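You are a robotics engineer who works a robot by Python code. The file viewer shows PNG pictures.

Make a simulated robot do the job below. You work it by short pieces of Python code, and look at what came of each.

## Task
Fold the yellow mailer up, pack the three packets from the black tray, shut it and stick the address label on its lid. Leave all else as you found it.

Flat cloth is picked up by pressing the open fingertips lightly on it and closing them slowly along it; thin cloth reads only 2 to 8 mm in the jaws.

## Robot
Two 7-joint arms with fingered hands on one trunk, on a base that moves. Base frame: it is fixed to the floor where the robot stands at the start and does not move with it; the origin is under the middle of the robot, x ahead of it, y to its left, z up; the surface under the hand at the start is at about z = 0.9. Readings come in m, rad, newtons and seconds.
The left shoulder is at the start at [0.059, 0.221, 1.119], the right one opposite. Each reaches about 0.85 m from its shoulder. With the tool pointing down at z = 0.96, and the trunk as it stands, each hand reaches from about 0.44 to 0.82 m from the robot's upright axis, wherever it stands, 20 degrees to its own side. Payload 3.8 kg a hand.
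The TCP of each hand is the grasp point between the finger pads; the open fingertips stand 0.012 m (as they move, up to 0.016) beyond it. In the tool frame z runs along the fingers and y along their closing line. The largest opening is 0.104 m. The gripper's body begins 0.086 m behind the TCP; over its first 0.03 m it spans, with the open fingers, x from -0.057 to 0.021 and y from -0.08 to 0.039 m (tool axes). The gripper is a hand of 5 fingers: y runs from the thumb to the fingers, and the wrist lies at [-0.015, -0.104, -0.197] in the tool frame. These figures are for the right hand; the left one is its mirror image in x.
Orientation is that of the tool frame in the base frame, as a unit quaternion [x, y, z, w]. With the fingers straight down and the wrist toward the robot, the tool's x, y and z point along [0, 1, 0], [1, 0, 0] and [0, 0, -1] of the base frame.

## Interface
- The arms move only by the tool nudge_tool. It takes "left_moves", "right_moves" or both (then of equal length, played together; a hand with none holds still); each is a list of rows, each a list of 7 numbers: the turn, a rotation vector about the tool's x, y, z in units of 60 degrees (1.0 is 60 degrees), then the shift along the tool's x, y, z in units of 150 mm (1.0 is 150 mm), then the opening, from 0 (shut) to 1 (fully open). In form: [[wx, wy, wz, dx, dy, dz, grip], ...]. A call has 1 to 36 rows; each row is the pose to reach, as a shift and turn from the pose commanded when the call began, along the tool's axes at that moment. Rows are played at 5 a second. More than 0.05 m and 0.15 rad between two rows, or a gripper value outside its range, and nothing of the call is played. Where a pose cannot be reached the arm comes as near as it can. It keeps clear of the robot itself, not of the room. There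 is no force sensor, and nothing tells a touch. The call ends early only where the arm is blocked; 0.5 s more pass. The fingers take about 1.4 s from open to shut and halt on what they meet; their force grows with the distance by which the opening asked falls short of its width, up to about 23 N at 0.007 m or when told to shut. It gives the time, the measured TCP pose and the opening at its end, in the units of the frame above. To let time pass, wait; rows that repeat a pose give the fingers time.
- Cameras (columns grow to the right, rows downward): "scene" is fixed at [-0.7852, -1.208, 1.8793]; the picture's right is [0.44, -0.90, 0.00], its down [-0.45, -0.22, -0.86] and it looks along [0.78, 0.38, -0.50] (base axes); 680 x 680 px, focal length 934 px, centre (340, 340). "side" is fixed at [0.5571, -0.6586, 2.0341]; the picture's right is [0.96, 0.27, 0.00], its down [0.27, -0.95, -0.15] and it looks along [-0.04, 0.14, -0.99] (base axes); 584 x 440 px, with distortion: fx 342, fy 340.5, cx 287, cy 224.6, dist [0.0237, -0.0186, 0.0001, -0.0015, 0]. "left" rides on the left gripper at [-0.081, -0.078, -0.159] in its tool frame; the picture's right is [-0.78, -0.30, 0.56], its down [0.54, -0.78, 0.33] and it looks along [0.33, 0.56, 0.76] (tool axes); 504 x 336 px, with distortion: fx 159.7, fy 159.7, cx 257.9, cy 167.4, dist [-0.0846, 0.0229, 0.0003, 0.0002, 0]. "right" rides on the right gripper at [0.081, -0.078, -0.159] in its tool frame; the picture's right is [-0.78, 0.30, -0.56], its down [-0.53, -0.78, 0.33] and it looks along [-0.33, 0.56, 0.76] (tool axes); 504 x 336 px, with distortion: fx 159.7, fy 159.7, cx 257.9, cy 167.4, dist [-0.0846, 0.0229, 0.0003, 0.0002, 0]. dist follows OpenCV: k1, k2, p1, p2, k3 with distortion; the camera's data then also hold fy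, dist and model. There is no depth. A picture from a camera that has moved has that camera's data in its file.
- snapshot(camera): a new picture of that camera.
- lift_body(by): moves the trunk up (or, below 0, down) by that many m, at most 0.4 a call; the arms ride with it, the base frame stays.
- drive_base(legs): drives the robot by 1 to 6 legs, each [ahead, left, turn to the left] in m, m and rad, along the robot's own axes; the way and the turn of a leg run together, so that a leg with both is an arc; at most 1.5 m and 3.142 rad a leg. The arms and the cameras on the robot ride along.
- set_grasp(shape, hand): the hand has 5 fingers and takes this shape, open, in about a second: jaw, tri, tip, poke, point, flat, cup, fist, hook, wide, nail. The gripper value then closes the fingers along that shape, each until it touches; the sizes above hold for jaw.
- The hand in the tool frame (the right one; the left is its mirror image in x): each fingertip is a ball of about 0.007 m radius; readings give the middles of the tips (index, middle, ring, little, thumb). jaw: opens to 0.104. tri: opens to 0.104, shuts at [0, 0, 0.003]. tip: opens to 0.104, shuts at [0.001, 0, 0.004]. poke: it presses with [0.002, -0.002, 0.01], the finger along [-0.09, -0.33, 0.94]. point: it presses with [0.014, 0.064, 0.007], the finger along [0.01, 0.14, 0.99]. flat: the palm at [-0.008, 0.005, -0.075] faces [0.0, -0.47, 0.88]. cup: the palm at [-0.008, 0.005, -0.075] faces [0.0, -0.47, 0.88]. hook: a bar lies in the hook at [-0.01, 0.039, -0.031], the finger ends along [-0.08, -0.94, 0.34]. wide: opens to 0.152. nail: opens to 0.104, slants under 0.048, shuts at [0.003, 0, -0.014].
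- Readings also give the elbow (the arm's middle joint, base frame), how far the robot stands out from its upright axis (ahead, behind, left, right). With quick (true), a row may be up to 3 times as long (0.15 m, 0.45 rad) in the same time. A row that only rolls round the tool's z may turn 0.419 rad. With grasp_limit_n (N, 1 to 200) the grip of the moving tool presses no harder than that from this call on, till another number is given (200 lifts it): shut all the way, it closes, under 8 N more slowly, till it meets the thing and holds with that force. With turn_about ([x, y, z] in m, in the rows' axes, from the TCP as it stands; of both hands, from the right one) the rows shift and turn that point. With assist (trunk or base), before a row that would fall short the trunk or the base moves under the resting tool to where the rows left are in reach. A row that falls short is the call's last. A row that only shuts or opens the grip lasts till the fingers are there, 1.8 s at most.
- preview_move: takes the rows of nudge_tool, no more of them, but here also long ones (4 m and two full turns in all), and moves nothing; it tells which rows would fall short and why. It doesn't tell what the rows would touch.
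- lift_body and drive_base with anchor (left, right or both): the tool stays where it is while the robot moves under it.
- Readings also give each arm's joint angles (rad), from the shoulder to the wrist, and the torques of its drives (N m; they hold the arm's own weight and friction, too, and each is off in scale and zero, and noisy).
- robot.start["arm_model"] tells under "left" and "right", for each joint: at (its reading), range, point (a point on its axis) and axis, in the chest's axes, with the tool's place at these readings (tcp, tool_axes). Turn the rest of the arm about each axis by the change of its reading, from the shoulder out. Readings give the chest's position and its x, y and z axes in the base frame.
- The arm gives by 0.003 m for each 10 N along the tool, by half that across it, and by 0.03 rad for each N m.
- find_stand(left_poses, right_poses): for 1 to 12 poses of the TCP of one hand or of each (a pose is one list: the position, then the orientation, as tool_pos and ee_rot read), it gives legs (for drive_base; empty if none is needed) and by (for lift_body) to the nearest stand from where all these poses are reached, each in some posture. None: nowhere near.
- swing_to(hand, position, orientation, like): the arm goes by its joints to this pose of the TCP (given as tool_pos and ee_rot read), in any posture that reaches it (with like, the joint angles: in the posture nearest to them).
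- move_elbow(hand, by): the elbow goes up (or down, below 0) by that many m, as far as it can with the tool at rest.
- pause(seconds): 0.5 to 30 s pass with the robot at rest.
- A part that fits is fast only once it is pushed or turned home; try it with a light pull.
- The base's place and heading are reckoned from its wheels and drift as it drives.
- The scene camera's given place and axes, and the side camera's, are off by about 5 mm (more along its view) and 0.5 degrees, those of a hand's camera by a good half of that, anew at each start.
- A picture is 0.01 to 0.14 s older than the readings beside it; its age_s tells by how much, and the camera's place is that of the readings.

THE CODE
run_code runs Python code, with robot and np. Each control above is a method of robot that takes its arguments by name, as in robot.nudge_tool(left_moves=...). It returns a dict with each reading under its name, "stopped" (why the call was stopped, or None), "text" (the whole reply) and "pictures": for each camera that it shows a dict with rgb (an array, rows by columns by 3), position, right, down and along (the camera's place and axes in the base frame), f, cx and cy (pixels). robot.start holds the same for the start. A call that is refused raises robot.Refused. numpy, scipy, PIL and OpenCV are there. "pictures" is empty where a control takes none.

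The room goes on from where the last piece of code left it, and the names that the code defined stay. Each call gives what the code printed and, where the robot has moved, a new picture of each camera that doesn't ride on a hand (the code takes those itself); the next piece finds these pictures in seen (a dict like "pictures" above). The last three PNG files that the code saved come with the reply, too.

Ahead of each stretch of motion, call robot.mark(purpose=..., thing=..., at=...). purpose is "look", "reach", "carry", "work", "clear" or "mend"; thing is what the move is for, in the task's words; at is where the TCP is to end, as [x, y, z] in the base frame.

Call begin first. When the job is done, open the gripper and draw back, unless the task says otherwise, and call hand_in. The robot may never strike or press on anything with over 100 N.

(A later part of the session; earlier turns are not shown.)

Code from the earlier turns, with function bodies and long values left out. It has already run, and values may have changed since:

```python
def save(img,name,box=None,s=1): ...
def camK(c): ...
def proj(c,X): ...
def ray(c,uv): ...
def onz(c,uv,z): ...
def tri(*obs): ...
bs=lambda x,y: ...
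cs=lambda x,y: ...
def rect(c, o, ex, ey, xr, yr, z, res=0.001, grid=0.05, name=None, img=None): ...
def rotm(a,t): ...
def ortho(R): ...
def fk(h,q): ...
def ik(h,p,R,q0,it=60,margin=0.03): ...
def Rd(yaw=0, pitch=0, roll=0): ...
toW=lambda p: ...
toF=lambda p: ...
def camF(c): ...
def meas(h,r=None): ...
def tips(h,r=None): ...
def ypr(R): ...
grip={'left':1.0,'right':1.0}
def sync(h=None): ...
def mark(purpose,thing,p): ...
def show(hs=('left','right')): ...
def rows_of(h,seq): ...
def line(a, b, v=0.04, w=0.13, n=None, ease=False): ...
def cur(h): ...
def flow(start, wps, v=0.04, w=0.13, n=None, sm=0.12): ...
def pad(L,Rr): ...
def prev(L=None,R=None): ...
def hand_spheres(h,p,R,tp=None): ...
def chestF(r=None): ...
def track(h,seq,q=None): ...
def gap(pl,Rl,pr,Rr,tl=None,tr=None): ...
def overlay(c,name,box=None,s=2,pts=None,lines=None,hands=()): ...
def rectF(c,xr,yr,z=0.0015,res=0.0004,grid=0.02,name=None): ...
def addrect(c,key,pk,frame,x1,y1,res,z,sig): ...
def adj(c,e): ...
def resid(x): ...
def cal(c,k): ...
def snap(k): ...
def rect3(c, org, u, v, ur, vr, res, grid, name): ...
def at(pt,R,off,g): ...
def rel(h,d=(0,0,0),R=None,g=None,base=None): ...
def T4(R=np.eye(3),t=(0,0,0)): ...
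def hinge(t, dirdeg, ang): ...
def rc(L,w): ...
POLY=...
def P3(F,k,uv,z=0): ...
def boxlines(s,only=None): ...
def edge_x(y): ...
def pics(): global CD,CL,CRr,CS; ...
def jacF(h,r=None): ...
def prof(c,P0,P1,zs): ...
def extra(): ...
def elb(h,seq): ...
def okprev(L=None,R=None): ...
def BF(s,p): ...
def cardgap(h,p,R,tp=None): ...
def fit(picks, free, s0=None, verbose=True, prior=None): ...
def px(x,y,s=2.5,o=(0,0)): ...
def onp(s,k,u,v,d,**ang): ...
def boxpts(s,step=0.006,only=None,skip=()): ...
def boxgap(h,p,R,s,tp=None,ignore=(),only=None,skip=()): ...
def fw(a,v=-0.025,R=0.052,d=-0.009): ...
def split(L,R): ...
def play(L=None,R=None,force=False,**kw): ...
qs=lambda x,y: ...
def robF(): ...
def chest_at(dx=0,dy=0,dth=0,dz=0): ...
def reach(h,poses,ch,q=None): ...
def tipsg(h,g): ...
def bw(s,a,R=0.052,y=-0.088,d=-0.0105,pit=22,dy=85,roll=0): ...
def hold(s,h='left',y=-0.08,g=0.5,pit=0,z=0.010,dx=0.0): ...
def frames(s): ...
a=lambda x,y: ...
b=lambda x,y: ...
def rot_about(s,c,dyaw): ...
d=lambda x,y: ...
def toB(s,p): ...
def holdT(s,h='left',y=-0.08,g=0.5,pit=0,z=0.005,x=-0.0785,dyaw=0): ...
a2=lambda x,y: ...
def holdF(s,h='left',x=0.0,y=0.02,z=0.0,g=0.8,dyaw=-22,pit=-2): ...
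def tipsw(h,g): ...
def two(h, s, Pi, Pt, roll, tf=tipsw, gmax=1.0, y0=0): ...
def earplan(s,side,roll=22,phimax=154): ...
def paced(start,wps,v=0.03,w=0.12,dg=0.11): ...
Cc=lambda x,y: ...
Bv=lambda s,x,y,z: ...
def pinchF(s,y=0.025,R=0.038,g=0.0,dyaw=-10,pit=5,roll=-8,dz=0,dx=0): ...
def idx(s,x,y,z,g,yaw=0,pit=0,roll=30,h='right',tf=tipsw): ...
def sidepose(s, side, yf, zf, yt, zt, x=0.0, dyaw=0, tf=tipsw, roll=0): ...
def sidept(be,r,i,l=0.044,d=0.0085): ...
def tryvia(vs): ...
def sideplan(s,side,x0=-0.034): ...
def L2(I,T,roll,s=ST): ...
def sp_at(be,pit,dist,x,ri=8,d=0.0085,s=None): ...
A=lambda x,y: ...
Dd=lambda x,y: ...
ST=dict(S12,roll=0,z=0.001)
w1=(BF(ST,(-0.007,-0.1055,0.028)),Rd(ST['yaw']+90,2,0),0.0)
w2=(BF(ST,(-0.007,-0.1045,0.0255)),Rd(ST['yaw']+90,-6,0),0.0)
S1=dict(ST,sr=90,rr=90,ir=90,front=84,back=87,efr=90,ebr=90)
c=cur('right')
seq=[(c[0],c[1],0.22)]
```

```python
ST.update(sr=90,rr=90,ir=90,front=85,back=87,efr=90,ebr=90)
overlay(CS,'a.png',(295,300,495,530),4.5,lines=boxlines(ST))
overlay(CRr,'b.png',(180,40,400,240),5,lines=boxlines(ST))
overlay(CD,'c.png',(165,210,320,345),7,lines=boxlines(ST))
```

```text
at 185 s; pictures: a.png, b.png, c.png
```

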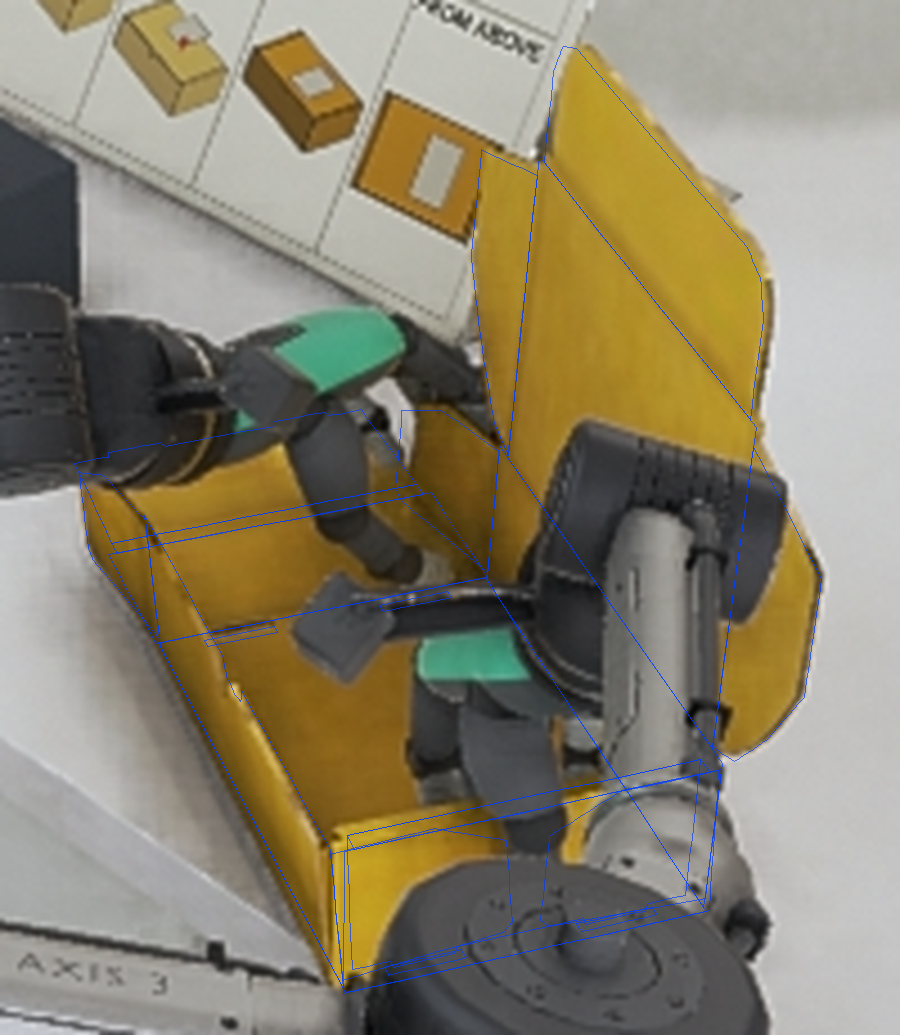

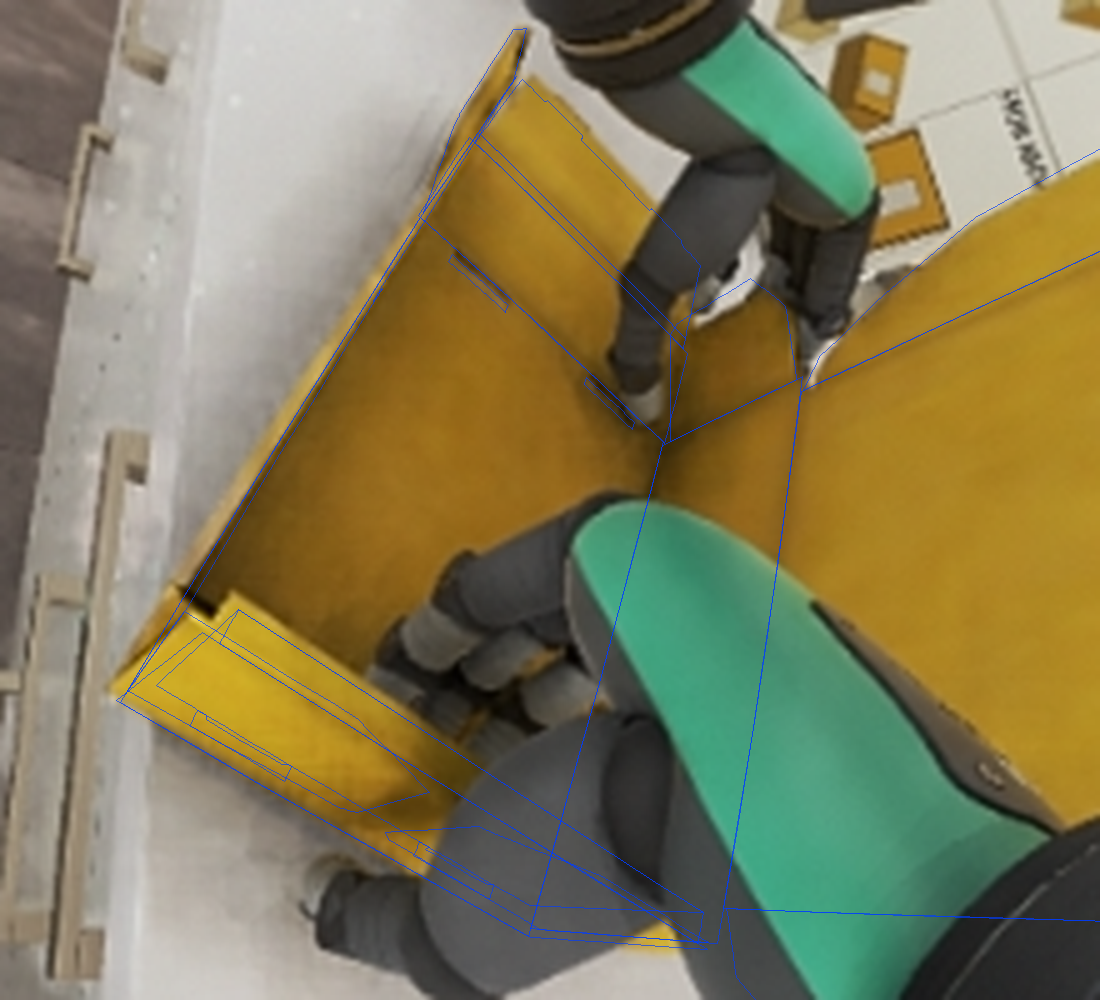

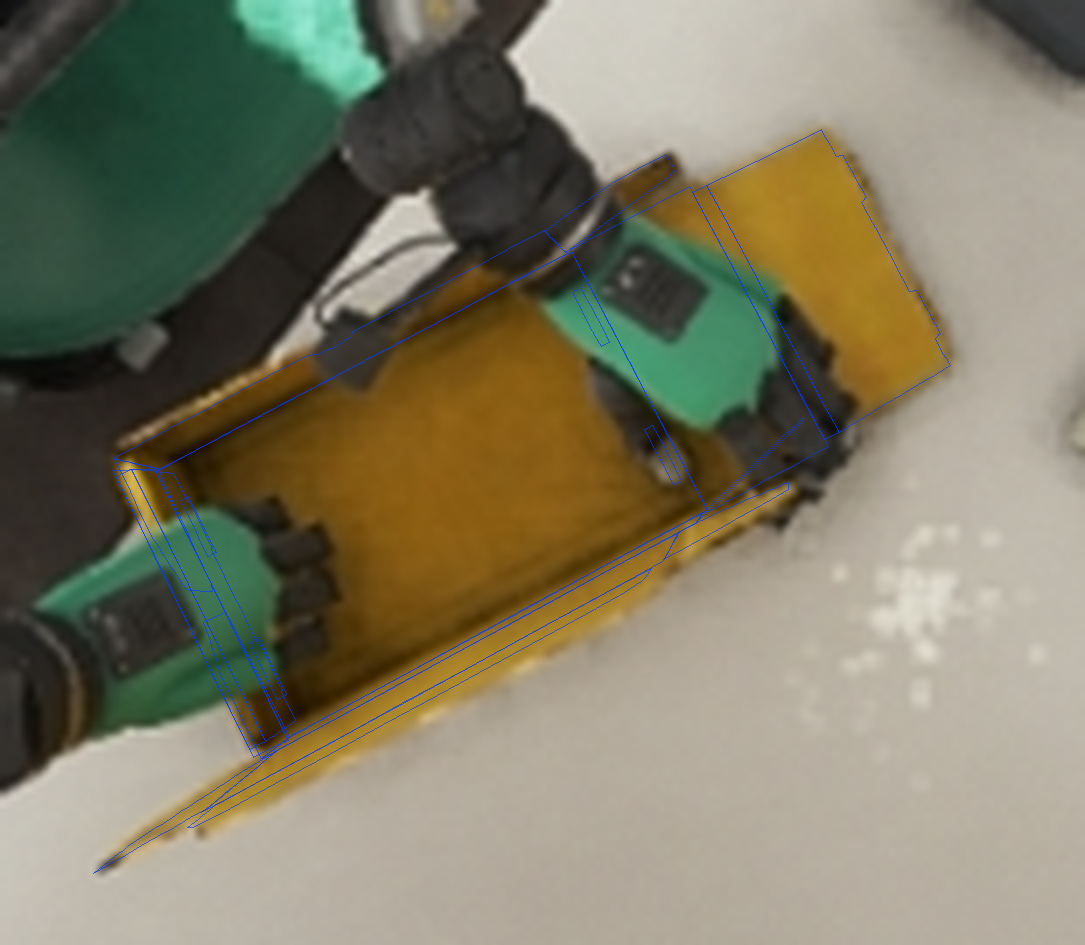

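```python
ST.update(x=-0.114,y=-0.012,yaw=-19.8,ebl=12,efl=-8,back=86,front=85)
def pinchR(s,y=-0.025,R=0.038,g=0.0,dyaw=12,pit=5,roll=8,dz=0,dx=0):
    return(onp(s,'front',R,-y,0)+Bv(s,dx,0,dz),Rd(s['yaw']+dyaw,pit,roll),g)
for y in (-0.025,-0.04,-0.055):
    H=pinchR(ST,y);print(y,H[0].round(3),'gap to present left',gap(*meas('left'),H[0],H[1],None,tipsw('right',0.1)),reach('right',[H],chestF()))
H=pinchR(ST,-0.03)
def earplan2(s,side,roll=22,phimax=150):
    h={'r':'right','l':'left'}[side];sg=1 if side=='r' else -1;rl=roll*sg
    B=lambda x,y,z:BF(s,(x,y*sg,z))
    def pe(which,phi,u,v,d,wall):
        k='e'+which[0]+side;vs=np.sign(POLY[k][0][1])
        return onp(s,k,u,v*vs,d,**{k:phi,which:wall})
    b0,f0=s['back'],s['front'];eb,ef=s['eb'+side],s['ef'+side];out=[]
    def add(pb,pf,Pi,Pt,db=0,df=0):
        out.append((two(h,s,Pi,Pt,rl),dict(s,back=b0+db,front=f0+df,**{'eb'+side:pb,'ef'+side:pf})))
    Pi=pe('back',25,0.042,0.033,-0.009,b0+3);add(25,ef,Pi,B(-0.092,-0.197,0.04),3)
    Pi=pe('back',46,0.045,0.032,-0.009,b0+4);add(46,ef,Pi,B(-0.112,-0.178,0.04),4)
    Pi=pe('back',52,0.045,0.032,-0.009,b0+4);add(52,ef,Pi,pe('front',ef,0.046,0.04,-0.02,f0),4)
    for pb,pf,db,df,ex,uf in((58,18,4,3,0,0.038),(68,48,4,4,0,0.038),(82,76,2,2,0,0.047),(100,100,0,0,0,0.05),(120,120,-2,-2,0.001,0.05),(136,136,-3,-3,0.002,0.05),(phimax,phimax,-3,-3,0.002,0.05)):
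        u=np.interp(pb,[58,100],[0.045,0.05])
        add(pb,pf,pe('back',pb,u,0.030,-0.009+ex,b0+db),pe('front',pf,uf,0.037,-0.009+ex/2,f0+df),db,df)
    return out
EP=earplan2(ST,'l')
print('now',toB(ST,meas('left')[0]).round(3),[toB(ST,t).round(3) for t in tips('left')])
rs=reach('left',[e[0] for e in EP],chestF())
for (P,s),r in zip(EP,rs):
    tp=tipsw('left',P[2])
    print(s['ebl'],s['efl'],toB(ST,P[0]).round(3),(ypr(P[1])-[ST['yaw'],0,0]).round(0),round(P[2],2),'box',boxgap('left',P[0],P[1],s,tp,skip=('ebl','efl')),'ears',boxgap('left',P[0],P[1],s,tp,ignore=(16,40),only=('ebl','efl')),'hh',gap(P[0],P[1],H[0],H[1],tp,tipsw('right',0.02)),'card',cardgap('left',P[0],P[1],tp.tolist()),r)
```

```text
-0.025 [-0.19  -0.011  0.039] gap to present left (0.0234, (3, 7)) ['ok  q4 1.98 q5 0.43 q6 -1.44 q7 1.65 el [-0.4  -0.35  0.24]']
-0.04 [-0.195 -0.025  0.039] gap to present left (0.0358, (3, 7)) ['ok  q4 2.02 q5 0.43 q6 -1.43 q7 1.64 el [-0.4  -0.37  0.24]']
-0.055 [-0.2   -0.039  0.039] gap to present left (0.049, (3, 7)) ['ok  q4 2.06 q5 0.42 q6 -1.42 q7 1.64 el [-0.41 -0.38  0.24]']
now [0.064 0.118 0.02 ] [array([0.09 , 0.132, 0.031]), array([0.081, 0.145, 0.023]), array([0.078, 0.163, 0.023]), array([0.055, 0.17 , 0.023]), array([0.048, 0.101, 0.011])]
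25 -8 [-0.016  0.171  0.025] [-15.  -3. -22.] 0.95 box (0.0161, 28, 'rl') ears (0.0025, 15, 'ebl') hh (0.1392, (3, 3)) card 0.0896 ok  q4 1.11 q5 1.53 q6 -1.12 q7 -0.27 el [-0.42  0.36  0.22]
46 -8 [-0.035  0.159  0.025] [ -9.  -3. -22.] 0.95 box (0.015, 28, 'rl') ears (0.0041, 15, 'ebl') hh (0.1149, (3, 3)) card 0.1052 ok  q4 1.32 q5 1.46 q6 -1.04 q7 -0.06 el [-0.44  0.39  0.21]
52 -8 [-0.029  0.147  0.033] [  0.  -3. -22.] 0.81 box (0.0149, 28, 'sl') ears (0.0044, 15, 'ebl') hh (0.0962, (3, 3)) card 0.1159 ok  q4 1.45 q5 1.31 q6 -0.97 q7 0.25 el [-0.45  0.4   0.21]
58 18 [-0.015  0.145  0.036] [  1.  -5. -22.] 0.58 box (0.0128, 28, 'rl') ears (0.0014, 39, 'efl') hh (0.1069, (3, 3)) card 0.1162 ok  q4 1.36 q5 1.31 q6 -1.02 q7 0.23 el [-0.43  0.38  0.22]
68 48 [-0.008  0.139  0.037] [  2.  -7. -22.] 0.41 box (0.0128, 28, 'sl') ears (0.0045, 39, 'efl') hh (0.1104, (3, 3)) card 0.1178 ok  q4 1.31 q5 1.30 q6 -1.05 q7 0.25 el [-0.42  0.37  0.22]
82 76 [-0.001  0.128  0.038] [  6. -11. -22.] 0.24 box (0.0144, 28, 'sl') ears (0.0033, 39, 'efl') hh (0.117, (3, 3)) card 0.1221 ok  q4 1.26 q5 1.28 q6 -1.10 q7 0.32 el [-0.41  0.36  0.22]
100 100 [-0.    0.11  0.04] [ 14. -14. -22.] 0.17 box (0.0164, 28, 'sl') ears (0.0011, 39, 'efl') hh (0.1149, (3, 3)) card 0.136 ok  q4 1.31 q5 1.20 q6 -1.12 q7 0.54 el [-0.41  0.35  0.22]
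120 120 [-0.     0.092  0.042] [ 11. -11. -22.] 0.24 box (0.0171, 13, 'back') ears (-0.0018, 15, 'ebl') hh (0.0974, (39, 14)) card 0.1486 ok  q4 1.37 q5 1.17 q6 -1.09 q7 0.55 el [-0.41  0.35  0.22]
136 136 [0.    0.079 0.041] [  8.  -8. -22.] 0.34 box (0.0141, 19, 'back') ears (-0.0059, 14, 'ebl') hh (0.0839, (40, 14)) card 0.1575 ok  q4 1.41 q5 1.15 q6 -1.05 q7 0.55 el [-0.41  0.36  0.21]
150 150 [0.    0.071 0.04 ] [  6.  -7. -22.] 0.45 box (0.0106, 19, 'back') ears (-0.005, 14, 'ebl') hh (0.0741, (40, 15)) card 0.1637 ok  q4 1.44 q5 1.12 q6 -1.02 q7 0.56 el [-0.41  0.36  0.21]
at 185 s; pictures: none, as the robot has not moved
```

```python
print([np.round(j['range'],2).tolist() for j in robot.start['arm_model']['right']['joints']] if 'joints' in robot.start['arm_model']['right'] else robot.start['arm_model']['right'].keys())
c=cur('right')
H=pinchR(ST,-0.03,g=0.22)
r1=(c[0]+[0,0,0.062],Rd(66,-2,0),0.22)
r2=(BF(ST,(-0.05,-0.065,0.098)),Rd(25,4,4),0.22)
r3=(H[0]+[0,0,0.048],H[1],0.22)
Rs=flow(c,[r1,r2,r3,H],v=0.035,w=0.14,sm=0.06)
print(len(Rs),elb('right',Rs))
for P in Rs: print(toB(ST,P[0]).round(3),ypr(P[1]).round(0),boxgap('right',P[0],P[1],ST,tipsw('right',P[2])),gap(*meas('left'),P[0],P[1],None,tipsw('right',0.22)))
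cl=cur('left')
l1=(cl[0]+Bv(ST,0.002,0.008,0.022),Rd(6,19,-25),0.63)
l2=(BF(ST,(0.04,0.168,0.036)),Rd(ST['yaw']-6,0,-22),0.63)
Ls=flow(cl,[l1,l2],v=0.025,w=0.13,sm=0.08)
for P in Ls: print(toB(ST,P[0]).round(3),ypr(P[1]).round(0),boxgap('left',P[0],P[1],ST,tipsg('left',P[2])),cardgap('left',P[0],P[1],tipsg('left',0.63).tolist()))
for g in (0.6,0.8,1): print(boxgap('left',l2[0],l2[1],ST,tipsw('left',g)),cardgap('left',l2[0],l2[1],tipsw('left',g).tolist()))
print(elb('left',Ls),okprev(Ls,Rs))
```

```text
dict_keys(['at', 'range', 'point', 'axis', 'slides', 'tcp', 'tool_axes'])
14 ('ikerr 0.0002', 'elbow', array([-0.393, -0.359,  0.254]), 'q4', np.float64(1.59), np.float64(2.07), 'q6', np.float64(-1.45))
[-0.005 -0.106  0.038] [70. -5. -0.] (0.0065, 34, 'ir') (0.0712, (3, 7))
[-0.005 -0.105  0.069] [67. -3. -0.] (0.0077, 28, 'ir') (0.0642, (3, 11))
[-0.009 -0.102  0.088] [62. -1.  0.] (0.0179, 22, 'ir') (0.0572, (3, 11))
[-0.018 -0.094  0.09 ] [54. -0.  1.] (0.0158, 40, 'rr') (0.0502, (3, 12))
[-0.026 -0.086  0.092] [47.  1.  1.] (0.0152, 40, 'rr') (0.0436, (3, 12))
[-0.035 -0.079  0.094] [39.  2.  2.] (0.0167, 40, 'rr') (0.0377, (3, 12))
[-0.043 -0.071  0.096] [31.  3.  3.] (0.0202, 40, 'rr') (0.0323, (3, 12))
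[-0.051 -0.063  0.097] [23.  4.  4.] (0.0203, 40, 'front') (0.028, (3, 12))
[-0.057 -0.054  0.095] [15.  5.  5.] (0.0172, 40, 'front') (0.0246, (3, 11))
[-0.062 -0.046  0.092] [7. 5. 6.] (0.0158, 40, 'front') (0.0209, (3, 11))
[-0.067 -0.038  0.089] [-1.  5.  7.] (0.0165, 40, 'front') (0.0176, (3, 11))
[-0.071 -0.031  0.079] [-7.  5.  8.] (0.0134, 40, 'front') (0.0157, (3, 7))
[-0.072 -0.03   0.051] [-8.  5.  8.] (0.0138, 40, 'front') (0.0212, (3, 7))
[-0.072 -0.03   0.039] [-8.  5.  8.] (0.0149, 16, 'front') (0.0274, (3, 7))
[0.065 0.122 0.024] [  9.  22. -25.] (0.0002, 40, 'base') 0.1066
[0.064 0.129 0.036] [  4.  18. -25.] (0.006, 11, 'dl') 0.1016
[0.06  0.136 0.036] [ -1.  15. -23.] (0.01, 11, 'dl') 0.0954
[0.056 0.143 0.036] [ -7.  12. -23.] (0.0138, 7, 'dl') 0.0891
[0.051 0.15  0.036] [-12.   8. -22.] (0.0166, 7, 'dl') 0.0836
[0.047 0.157 0.036] [-18.   5. -22.] (0.0157, 16, 'ebl') 0.0784
[0.042 0.164 0.036] [-23.   2. -22.] (0.0113, 16, 'ebl') 0.074
[0.04  0.168 0.036] [-26.   0. -22.] (0.009, 16, 'ebl') 0.0722
(0.0205, 16, 'ebl') 0.0713
(0.0251, 7, 'dl') 0.0683
(0.0251, 7, 'dl') 0.0657
('ikerr 0.0001', 'elbow', array([-0.47 ,  0.299,  0.118]), 'q4', np.float64(0.96), np.float64(1.5), 'q6', np.float64(-1.03)) True
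at 185 s; pictures: scene, side
```

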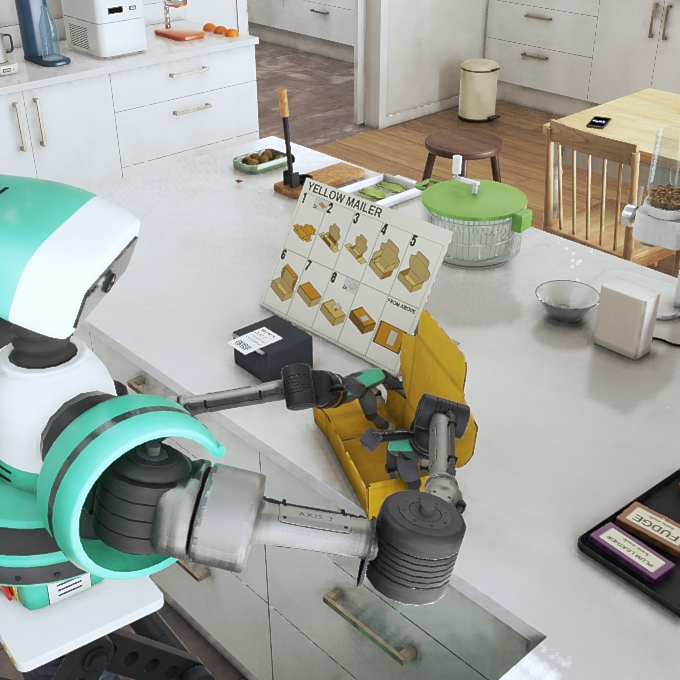

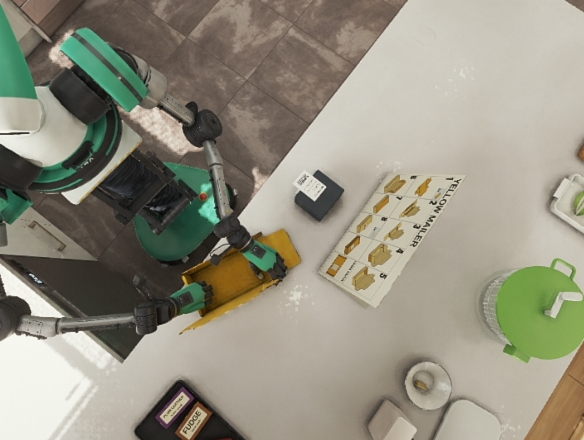

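```python
Ls2=[cl]*3+Ls
mark('reach','front wall of the mailer (to hold it)',H[0])
play(Ls2,Rs)
show(['left','right'])
pics()
overlay(CS,'a.png',(295,300,495,530),4.5,lines=boxlines(ST))
overlay(CRr,'b.png',None,2,lines=boxlines(ST))
save(CL['rgb'],'c.png',None,2)
```

```text
left p [-0.0204  0.1318  0.036 ] ypr [-26.    0.2 -22. ] w 0.0662 err [-1.  -0.7  0. ] [-0.06 -0.16 -0.09]
   index [0.0125 0.1078 0.0344] thumb [-0.0576  0.1488  0.0335] q [ 1.03  0.46 -0.79  0.99  1.34 -1.05 -0.14] tau [16.7, 2.06, 5.25, 5.16, 0.5, 0.74, -0.06]
right p [-0.1913 -0.0136  0.0386] ypr [-7.7  5.   7.7] w 0.035 err [ 0.4  2.3 -0.3] [-0.27  0.02  0.13]
   index [-0.1672 -0.0102  0.0367] thumb [-0.2154 -0.0091  0.0339] q [ 1.23  0.57 -1.56  1.99  0.45 -1.43  1.68] tau [13.19, -0.4, 7.43, 1.93, -0.93, 0.17, 0.0]
t 188.5 stopped None
at 189 s; pictures: scene, side, a.png, b.png, c.png
```

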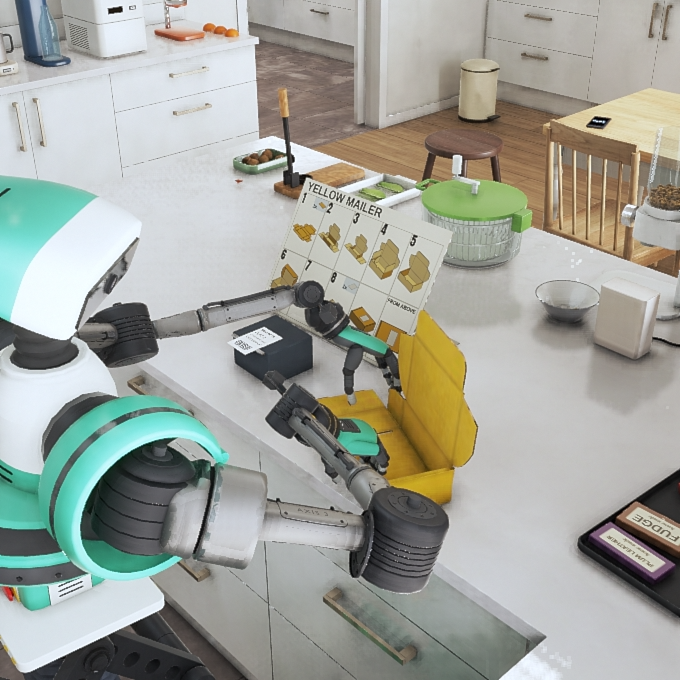

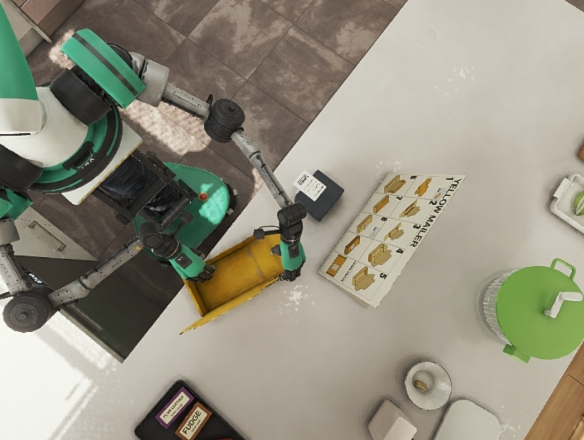

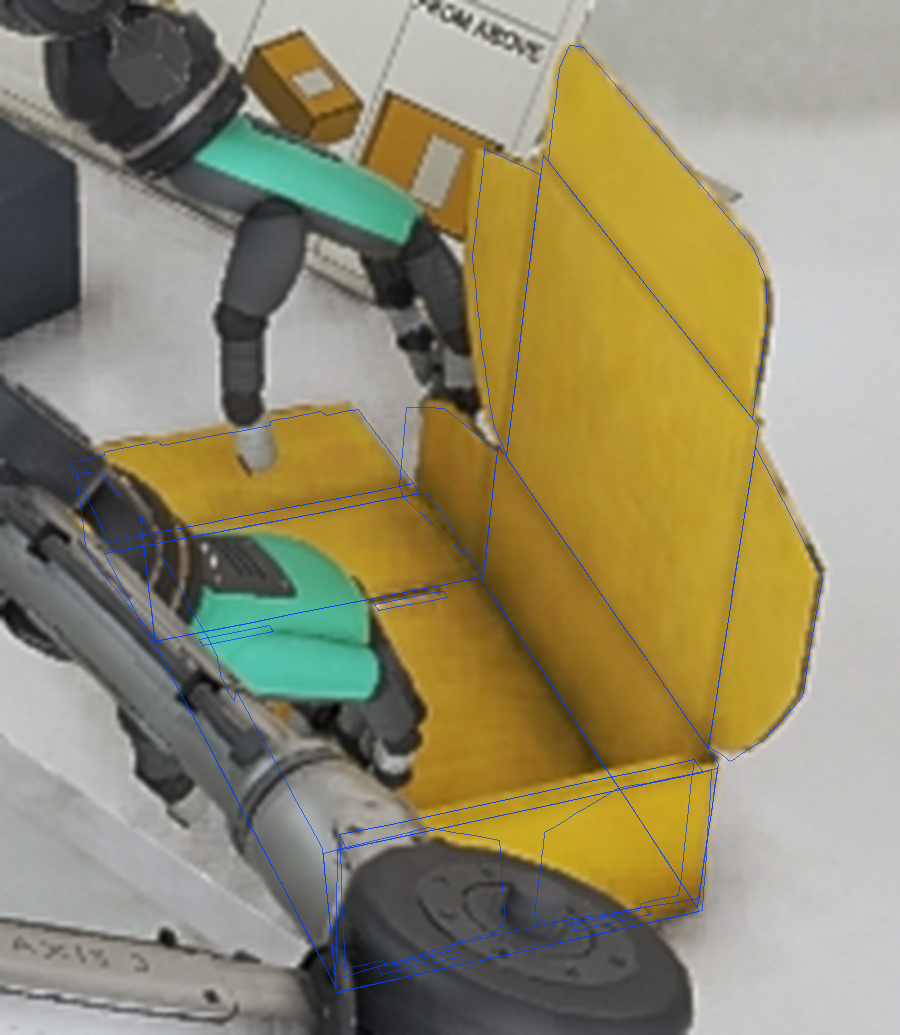

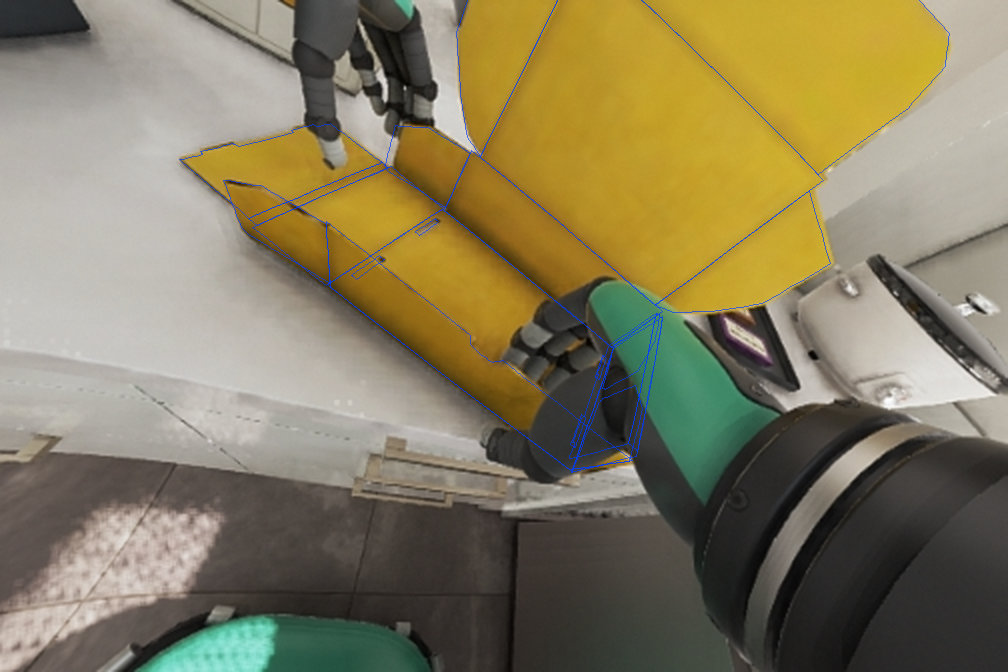

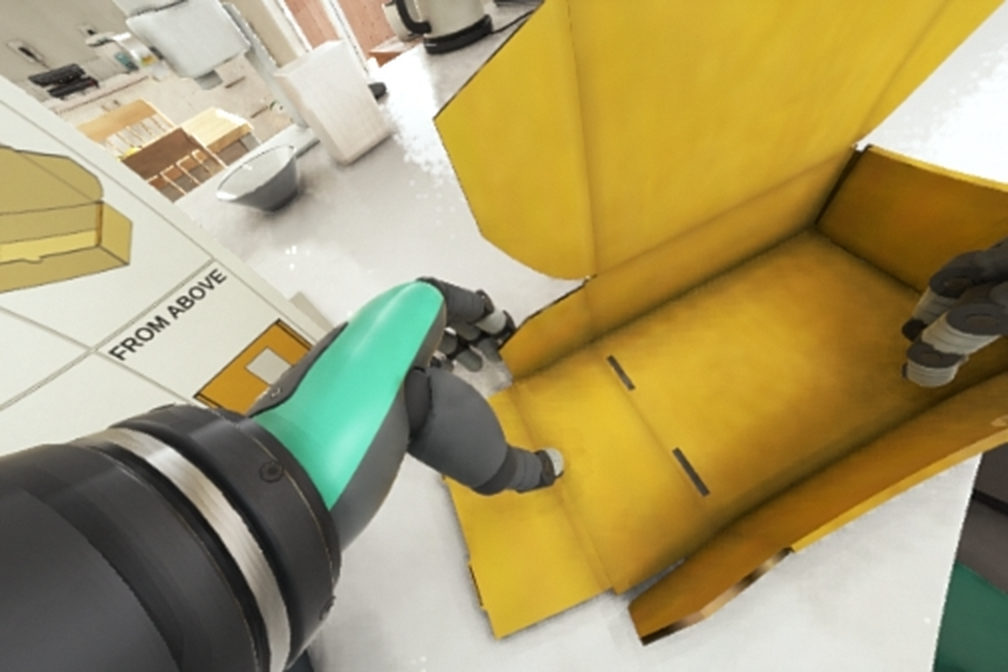

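```python
overlay(CL,'a.png',(384,50,504,190),7,lines=boxlines(ST))
save(CL['rgb'],'b.png',(384,50,504,190),7)
overlay(CD,'c.png',(170,255,240,340),11,lines=boxlines(ST))
```

```text
at 189 s; pictures: a.png, b.png, c.png
```

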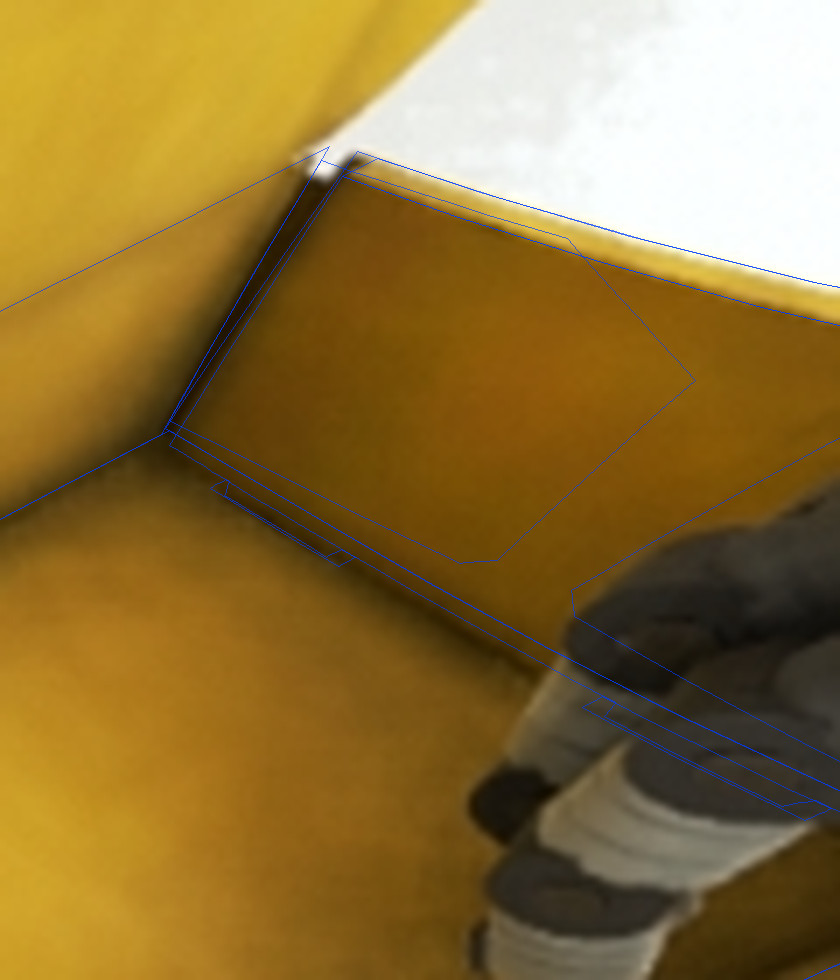

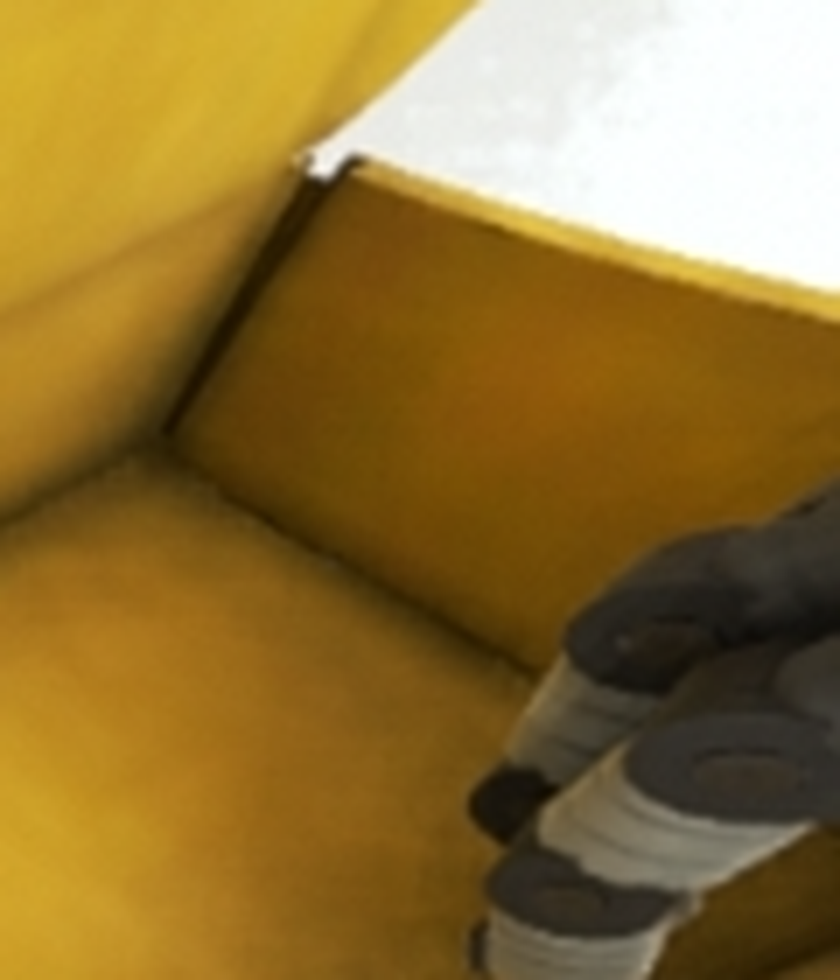

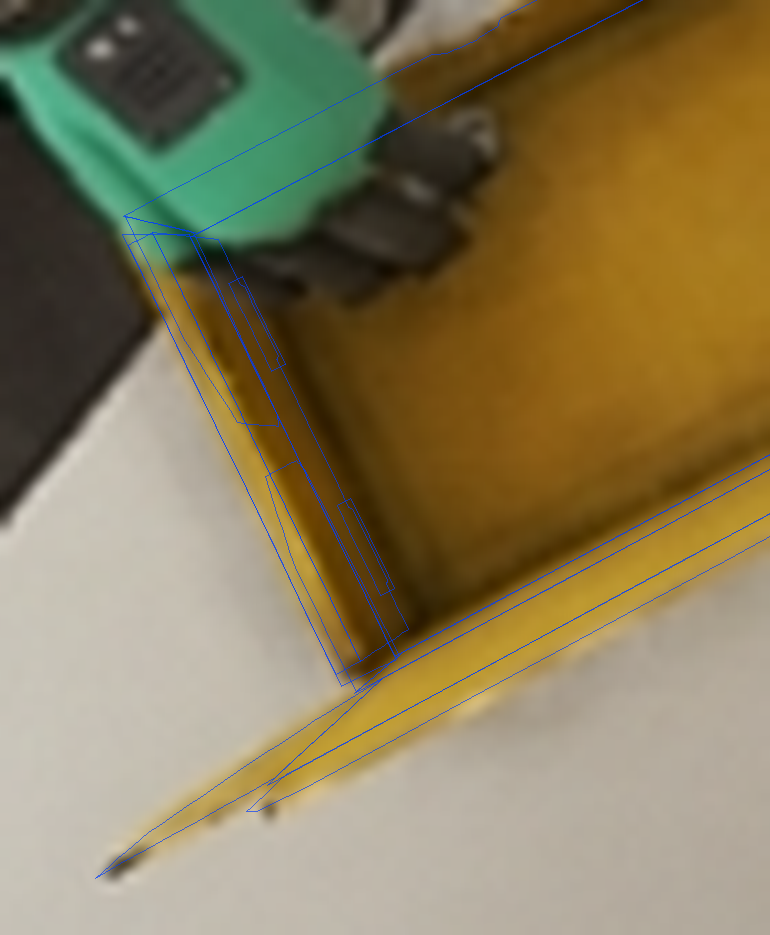

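```python
H0=pinchR(ST,-0.03,g=0.0);H0=(cur('right')[0],cur('right')[1],0.0)
H1=(H0[0]+[0,0,-0.010],H0[1],0.0)
mark('work','hold the mailer down by its front wall',H1[0])
play(R=[H0,(H0[0]+[0,0,-0.006],H0[1],0.0),H1])
mark('reach','left ears of the mailer',cur('left')[0])
last=robot.set_grasp(shape='wide',hand='left');grip['left']=1.0
show(['left','right'])
pics()
overlay(CS,'a.png',(295,300,495,530),4.5,lines=boxlines(ST))
overlay(CRr,'b.png',(70,20,330,240),4,lines=boxlines(ST))
overlay(CL,'c.png',(200,40,504,336),3.5,lines=boxlines(ST))
```

```text
left p [-0.0211  0.1329  0.0363] ypr [-25.7   0.1 -22. ] w 0.148 err [-1.6  0.4  0.3] [-0.03 -0.13  0.13]
   index [0.0533 0.0969 0.0515] thumb [-0.0924  0.1729  0.0478] q [ 1.03  0.46 -0.79  0.98  1.34 -1.05 -0.15] tau [16.99, 1.82, 5.25, 5.15, 0.46, 0.68, -0.07]
right p [-0.1924 -0.0161  0.0346] ypr [-7.8  5.4  7.8] w 0.0 err [-0.7 -0.2  5.7] [-0.27 -0.39 -0.09]
   index [-0.1858 -0.0077  0.0322] thumb [-0.1994 -0.0125  0.0314] q [ 1.24  0.57 -1.58  1.99  0.44 -1.42  1.7 ] tau [9.57, -1.2, 4.47, 1.03, 0.07, 0.8, 0.05]
t 191.8 stopped None
at 192 s; pictures: scene, side, a.png, b.png, c.png
```

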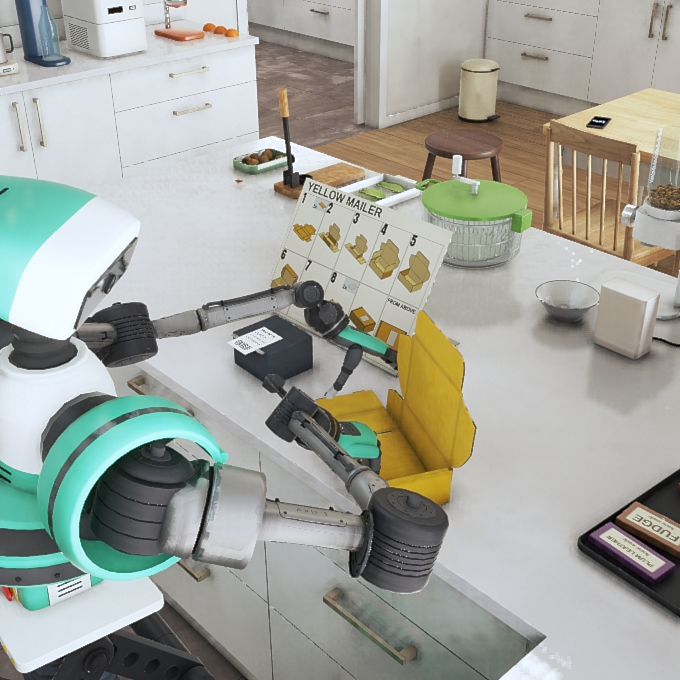

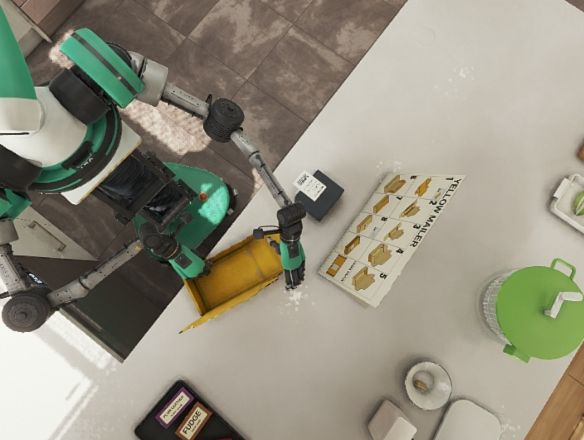

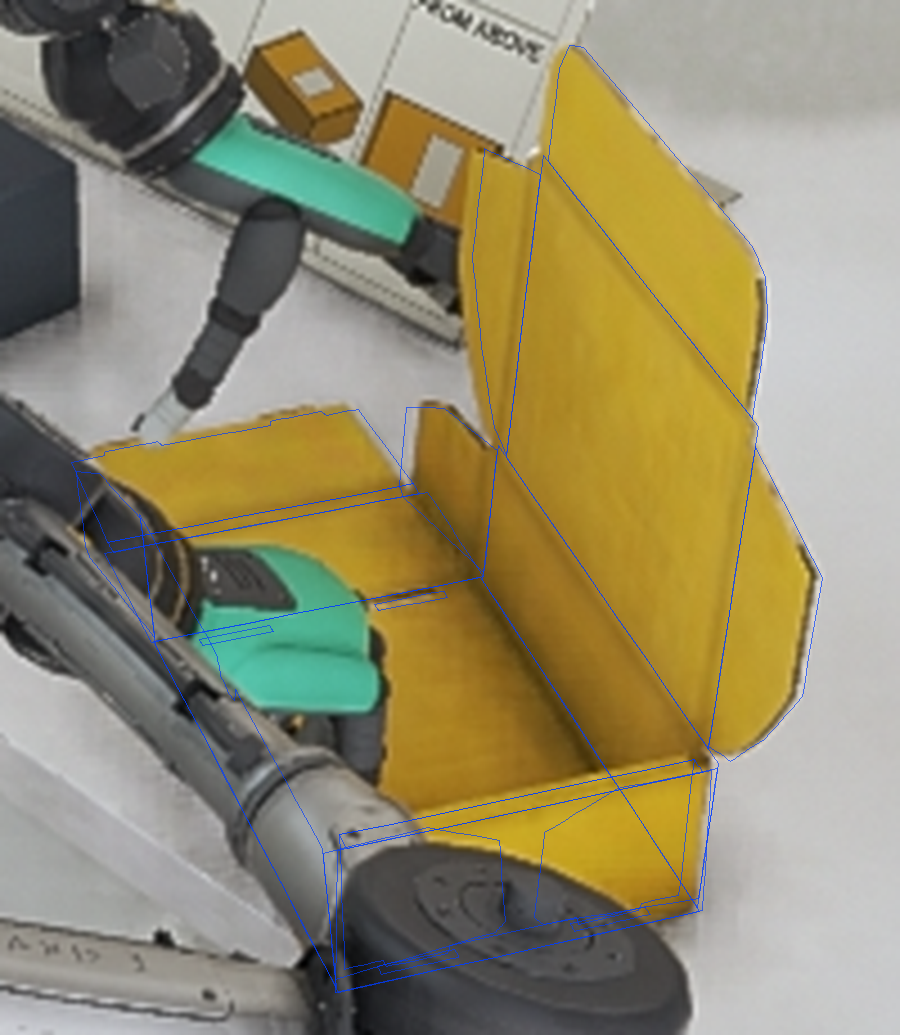

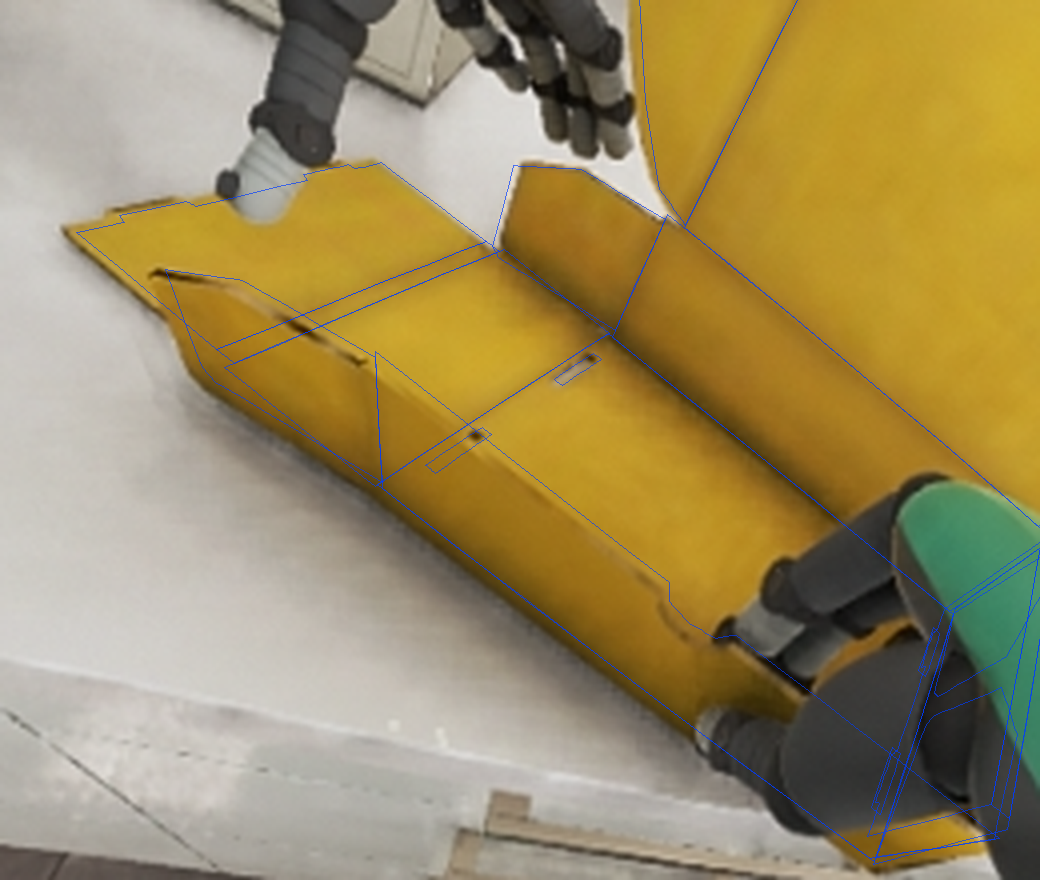

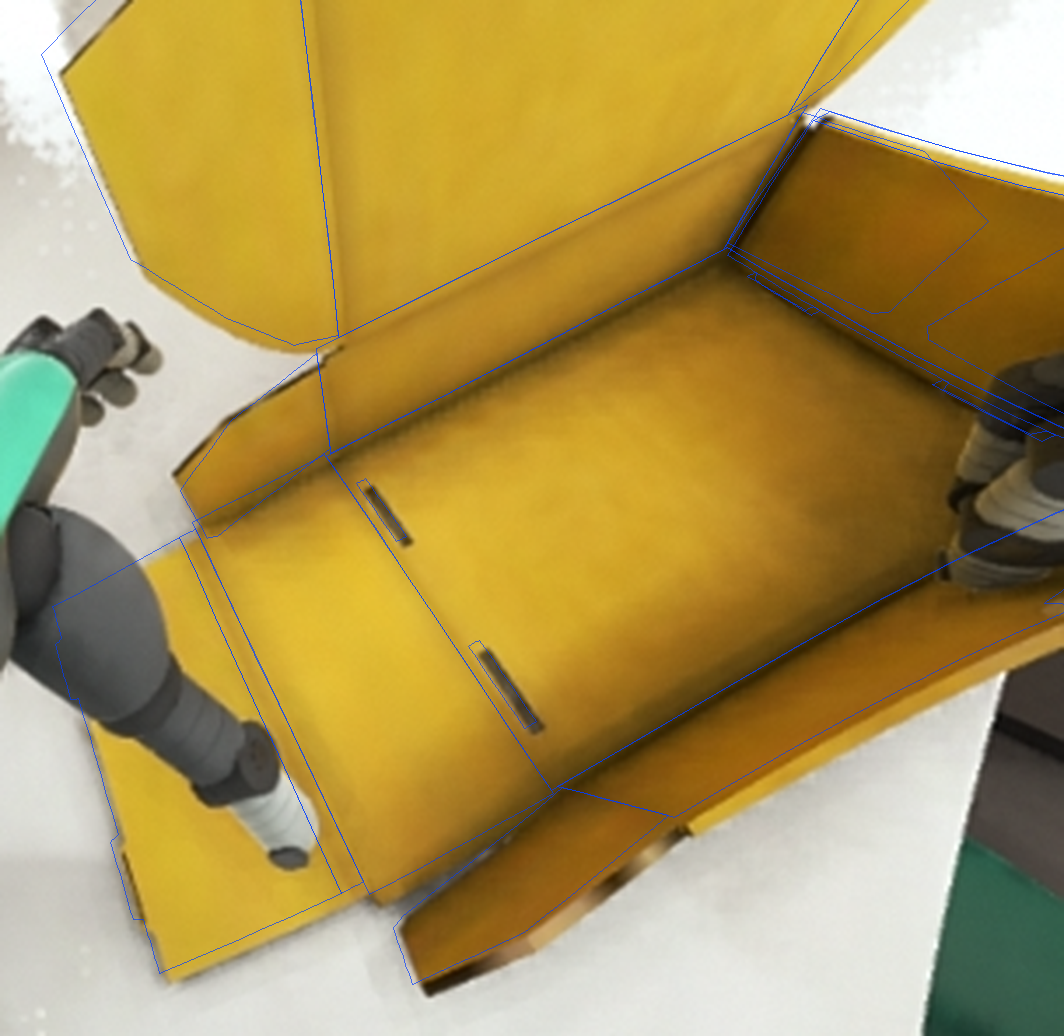

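```python
o=(200,40);q=lambda x,y:px(x,y,3.5,o)
o2=(70,20);q2=lambda x,y:px(x,y,4,o2)
picks=[(CL,'il',(0.0603,0.0635),q(168,982)),(CL,'efl',(0.0638,0.045),q(430,992)),(CL,'ebl',(0.0638,-0.045),q(176,474)),(CL,'base',(0.0685,0.108),q(335,462)),
 (CL,'base',(0.0485,0.1018),q(368,487)),(CL,'base',(0.0245,0.1018),q(410,545)),(CL,'base',(-0.0245,0.1018),q(482,650)),(CL,'base',(-0.0485,0.1018),q(541,730)),(CL,'dl',(0.054,-0.108),q(60,74)),(CL,'back',(0.064,0.1),q(340,348)),
 (CRr,'il',(0.0603,0.0635),q2(62,230)),(CRr,'efl',(0.0638,0.045),q2(152,274)),(CRr,'ebl',(0.0638,-0.045),q2(520,164)),(CRr,'front',(0.0635,-0.1057),q2(364,362))]
ST.update(fit(picks,['x','y','yaw','front','back','efl','ebl']))
EP=earplan2(ST,'l',phimax=147)
cl=cur('left')
w0=(BF(ST,(0.012,0.174,0.027)),Rd(ST['yaw']-12,-2,-22),0.97)
Ls=paced(cl,[w0]+[e[0] for e in EP],v=0.028,w=0.13,dg=0.115)
print(len(Ls),elb('left',Ls))
for P in Ls[:6]: print(toB(ST,P[0]).round(3),P[2],boxgap('left',P[0],P[1],ST,tipsw('left',P[2]),skip=('ebl',)))
```

```text
{'x': -0.1172, 'y': -0.012, 'yaw': -19.6705, 'front': 83.7652, 'back': 89.1945, 'efl': -6.6954, 'ebl': 0.6673} res [1.1 2.3 1.4 0.9 1.4 2.1 2.5 2.2 0.8 1.8 2.4 1.5 0.8 0.2]
16 ('ikerr 0.0002', 'elbow', array([-0.452,  0.387,  0.194]), 'q4', np.float64(0.98), np.float64(1.46), 'q6', np.float64(-1.27))
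[0.028 0.172 0.032] 0.985 (0.0278, 40, 'efl')
[0.012 0.174 0.027] 0.97 (0.0235, 40, 'efl')
[-0.017  0.171  0.025] 0.942946485173301 (0.0154, 28, 'rl')
[-0.036  0.16   0.025] 0.9363459709779408 (0.0135, 28, 'rl')
[-0.033  0.154  0.028] 0.8651036985381511 (0.013, 28, 'rl')
[-0.03   0.147  0.032] 0.7938614260983613 (0.0074, 39, 'efl')
at 192 s; pictures: none, as the robot has not moved
```

```python
mark('work','fold the left ears of the mailer in',Ls[-1][0])
play(L=Ls)
show(['left','right'])
pics()
S1=EP[-1][1]
overlay(CS,'a.png',(295,300,495,530),4.5,lines=boxlines(S1))
overlay(CRr,'b.png',(70,20,330,240),4,lines=boxlines(S1))
overlay(CL,'c.png',(150,40,504,336),3,lines=boxlines(S1))
```

```text
left p [-0.0953  0.0563  0.0402] ypr [-12.7  -8.3 -21.9] w 0.0587 err [-1.4 -0.   0.3] [-0.03 -0.45 -0.21]
   index [-0.0628  0.0397  0.0341] thumb [-0.1303  0.0654  0.0421] q [ 0.94  0.53 -0.91  1.44  1.06 -1.12  0.53] tau [15.75, 0.48, 6.41, 4.05, 0.15, 0.84, -0.12]
right p [-0.1918 -0.0144  0.0333] ypr [-7.6  5.3  8.2] w 0.0 err [-0.1  1.5  4.4] [ 0.2  -0.33  0.19]
   index [-0.1853 -0.0087  0.0301] thumb [-0.1994 -0.0123  0.0305] q [ 1.24  0.58 -1.57  1.99  0.44 -1.41  1.7 ] tau [9.49, -0.78, 4.11, 0.87, 0.25, 0.17, -0.01]
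t 196.3 stopped None
at 196 s; pictures: scene, side, a.png, b.png, c.png
```

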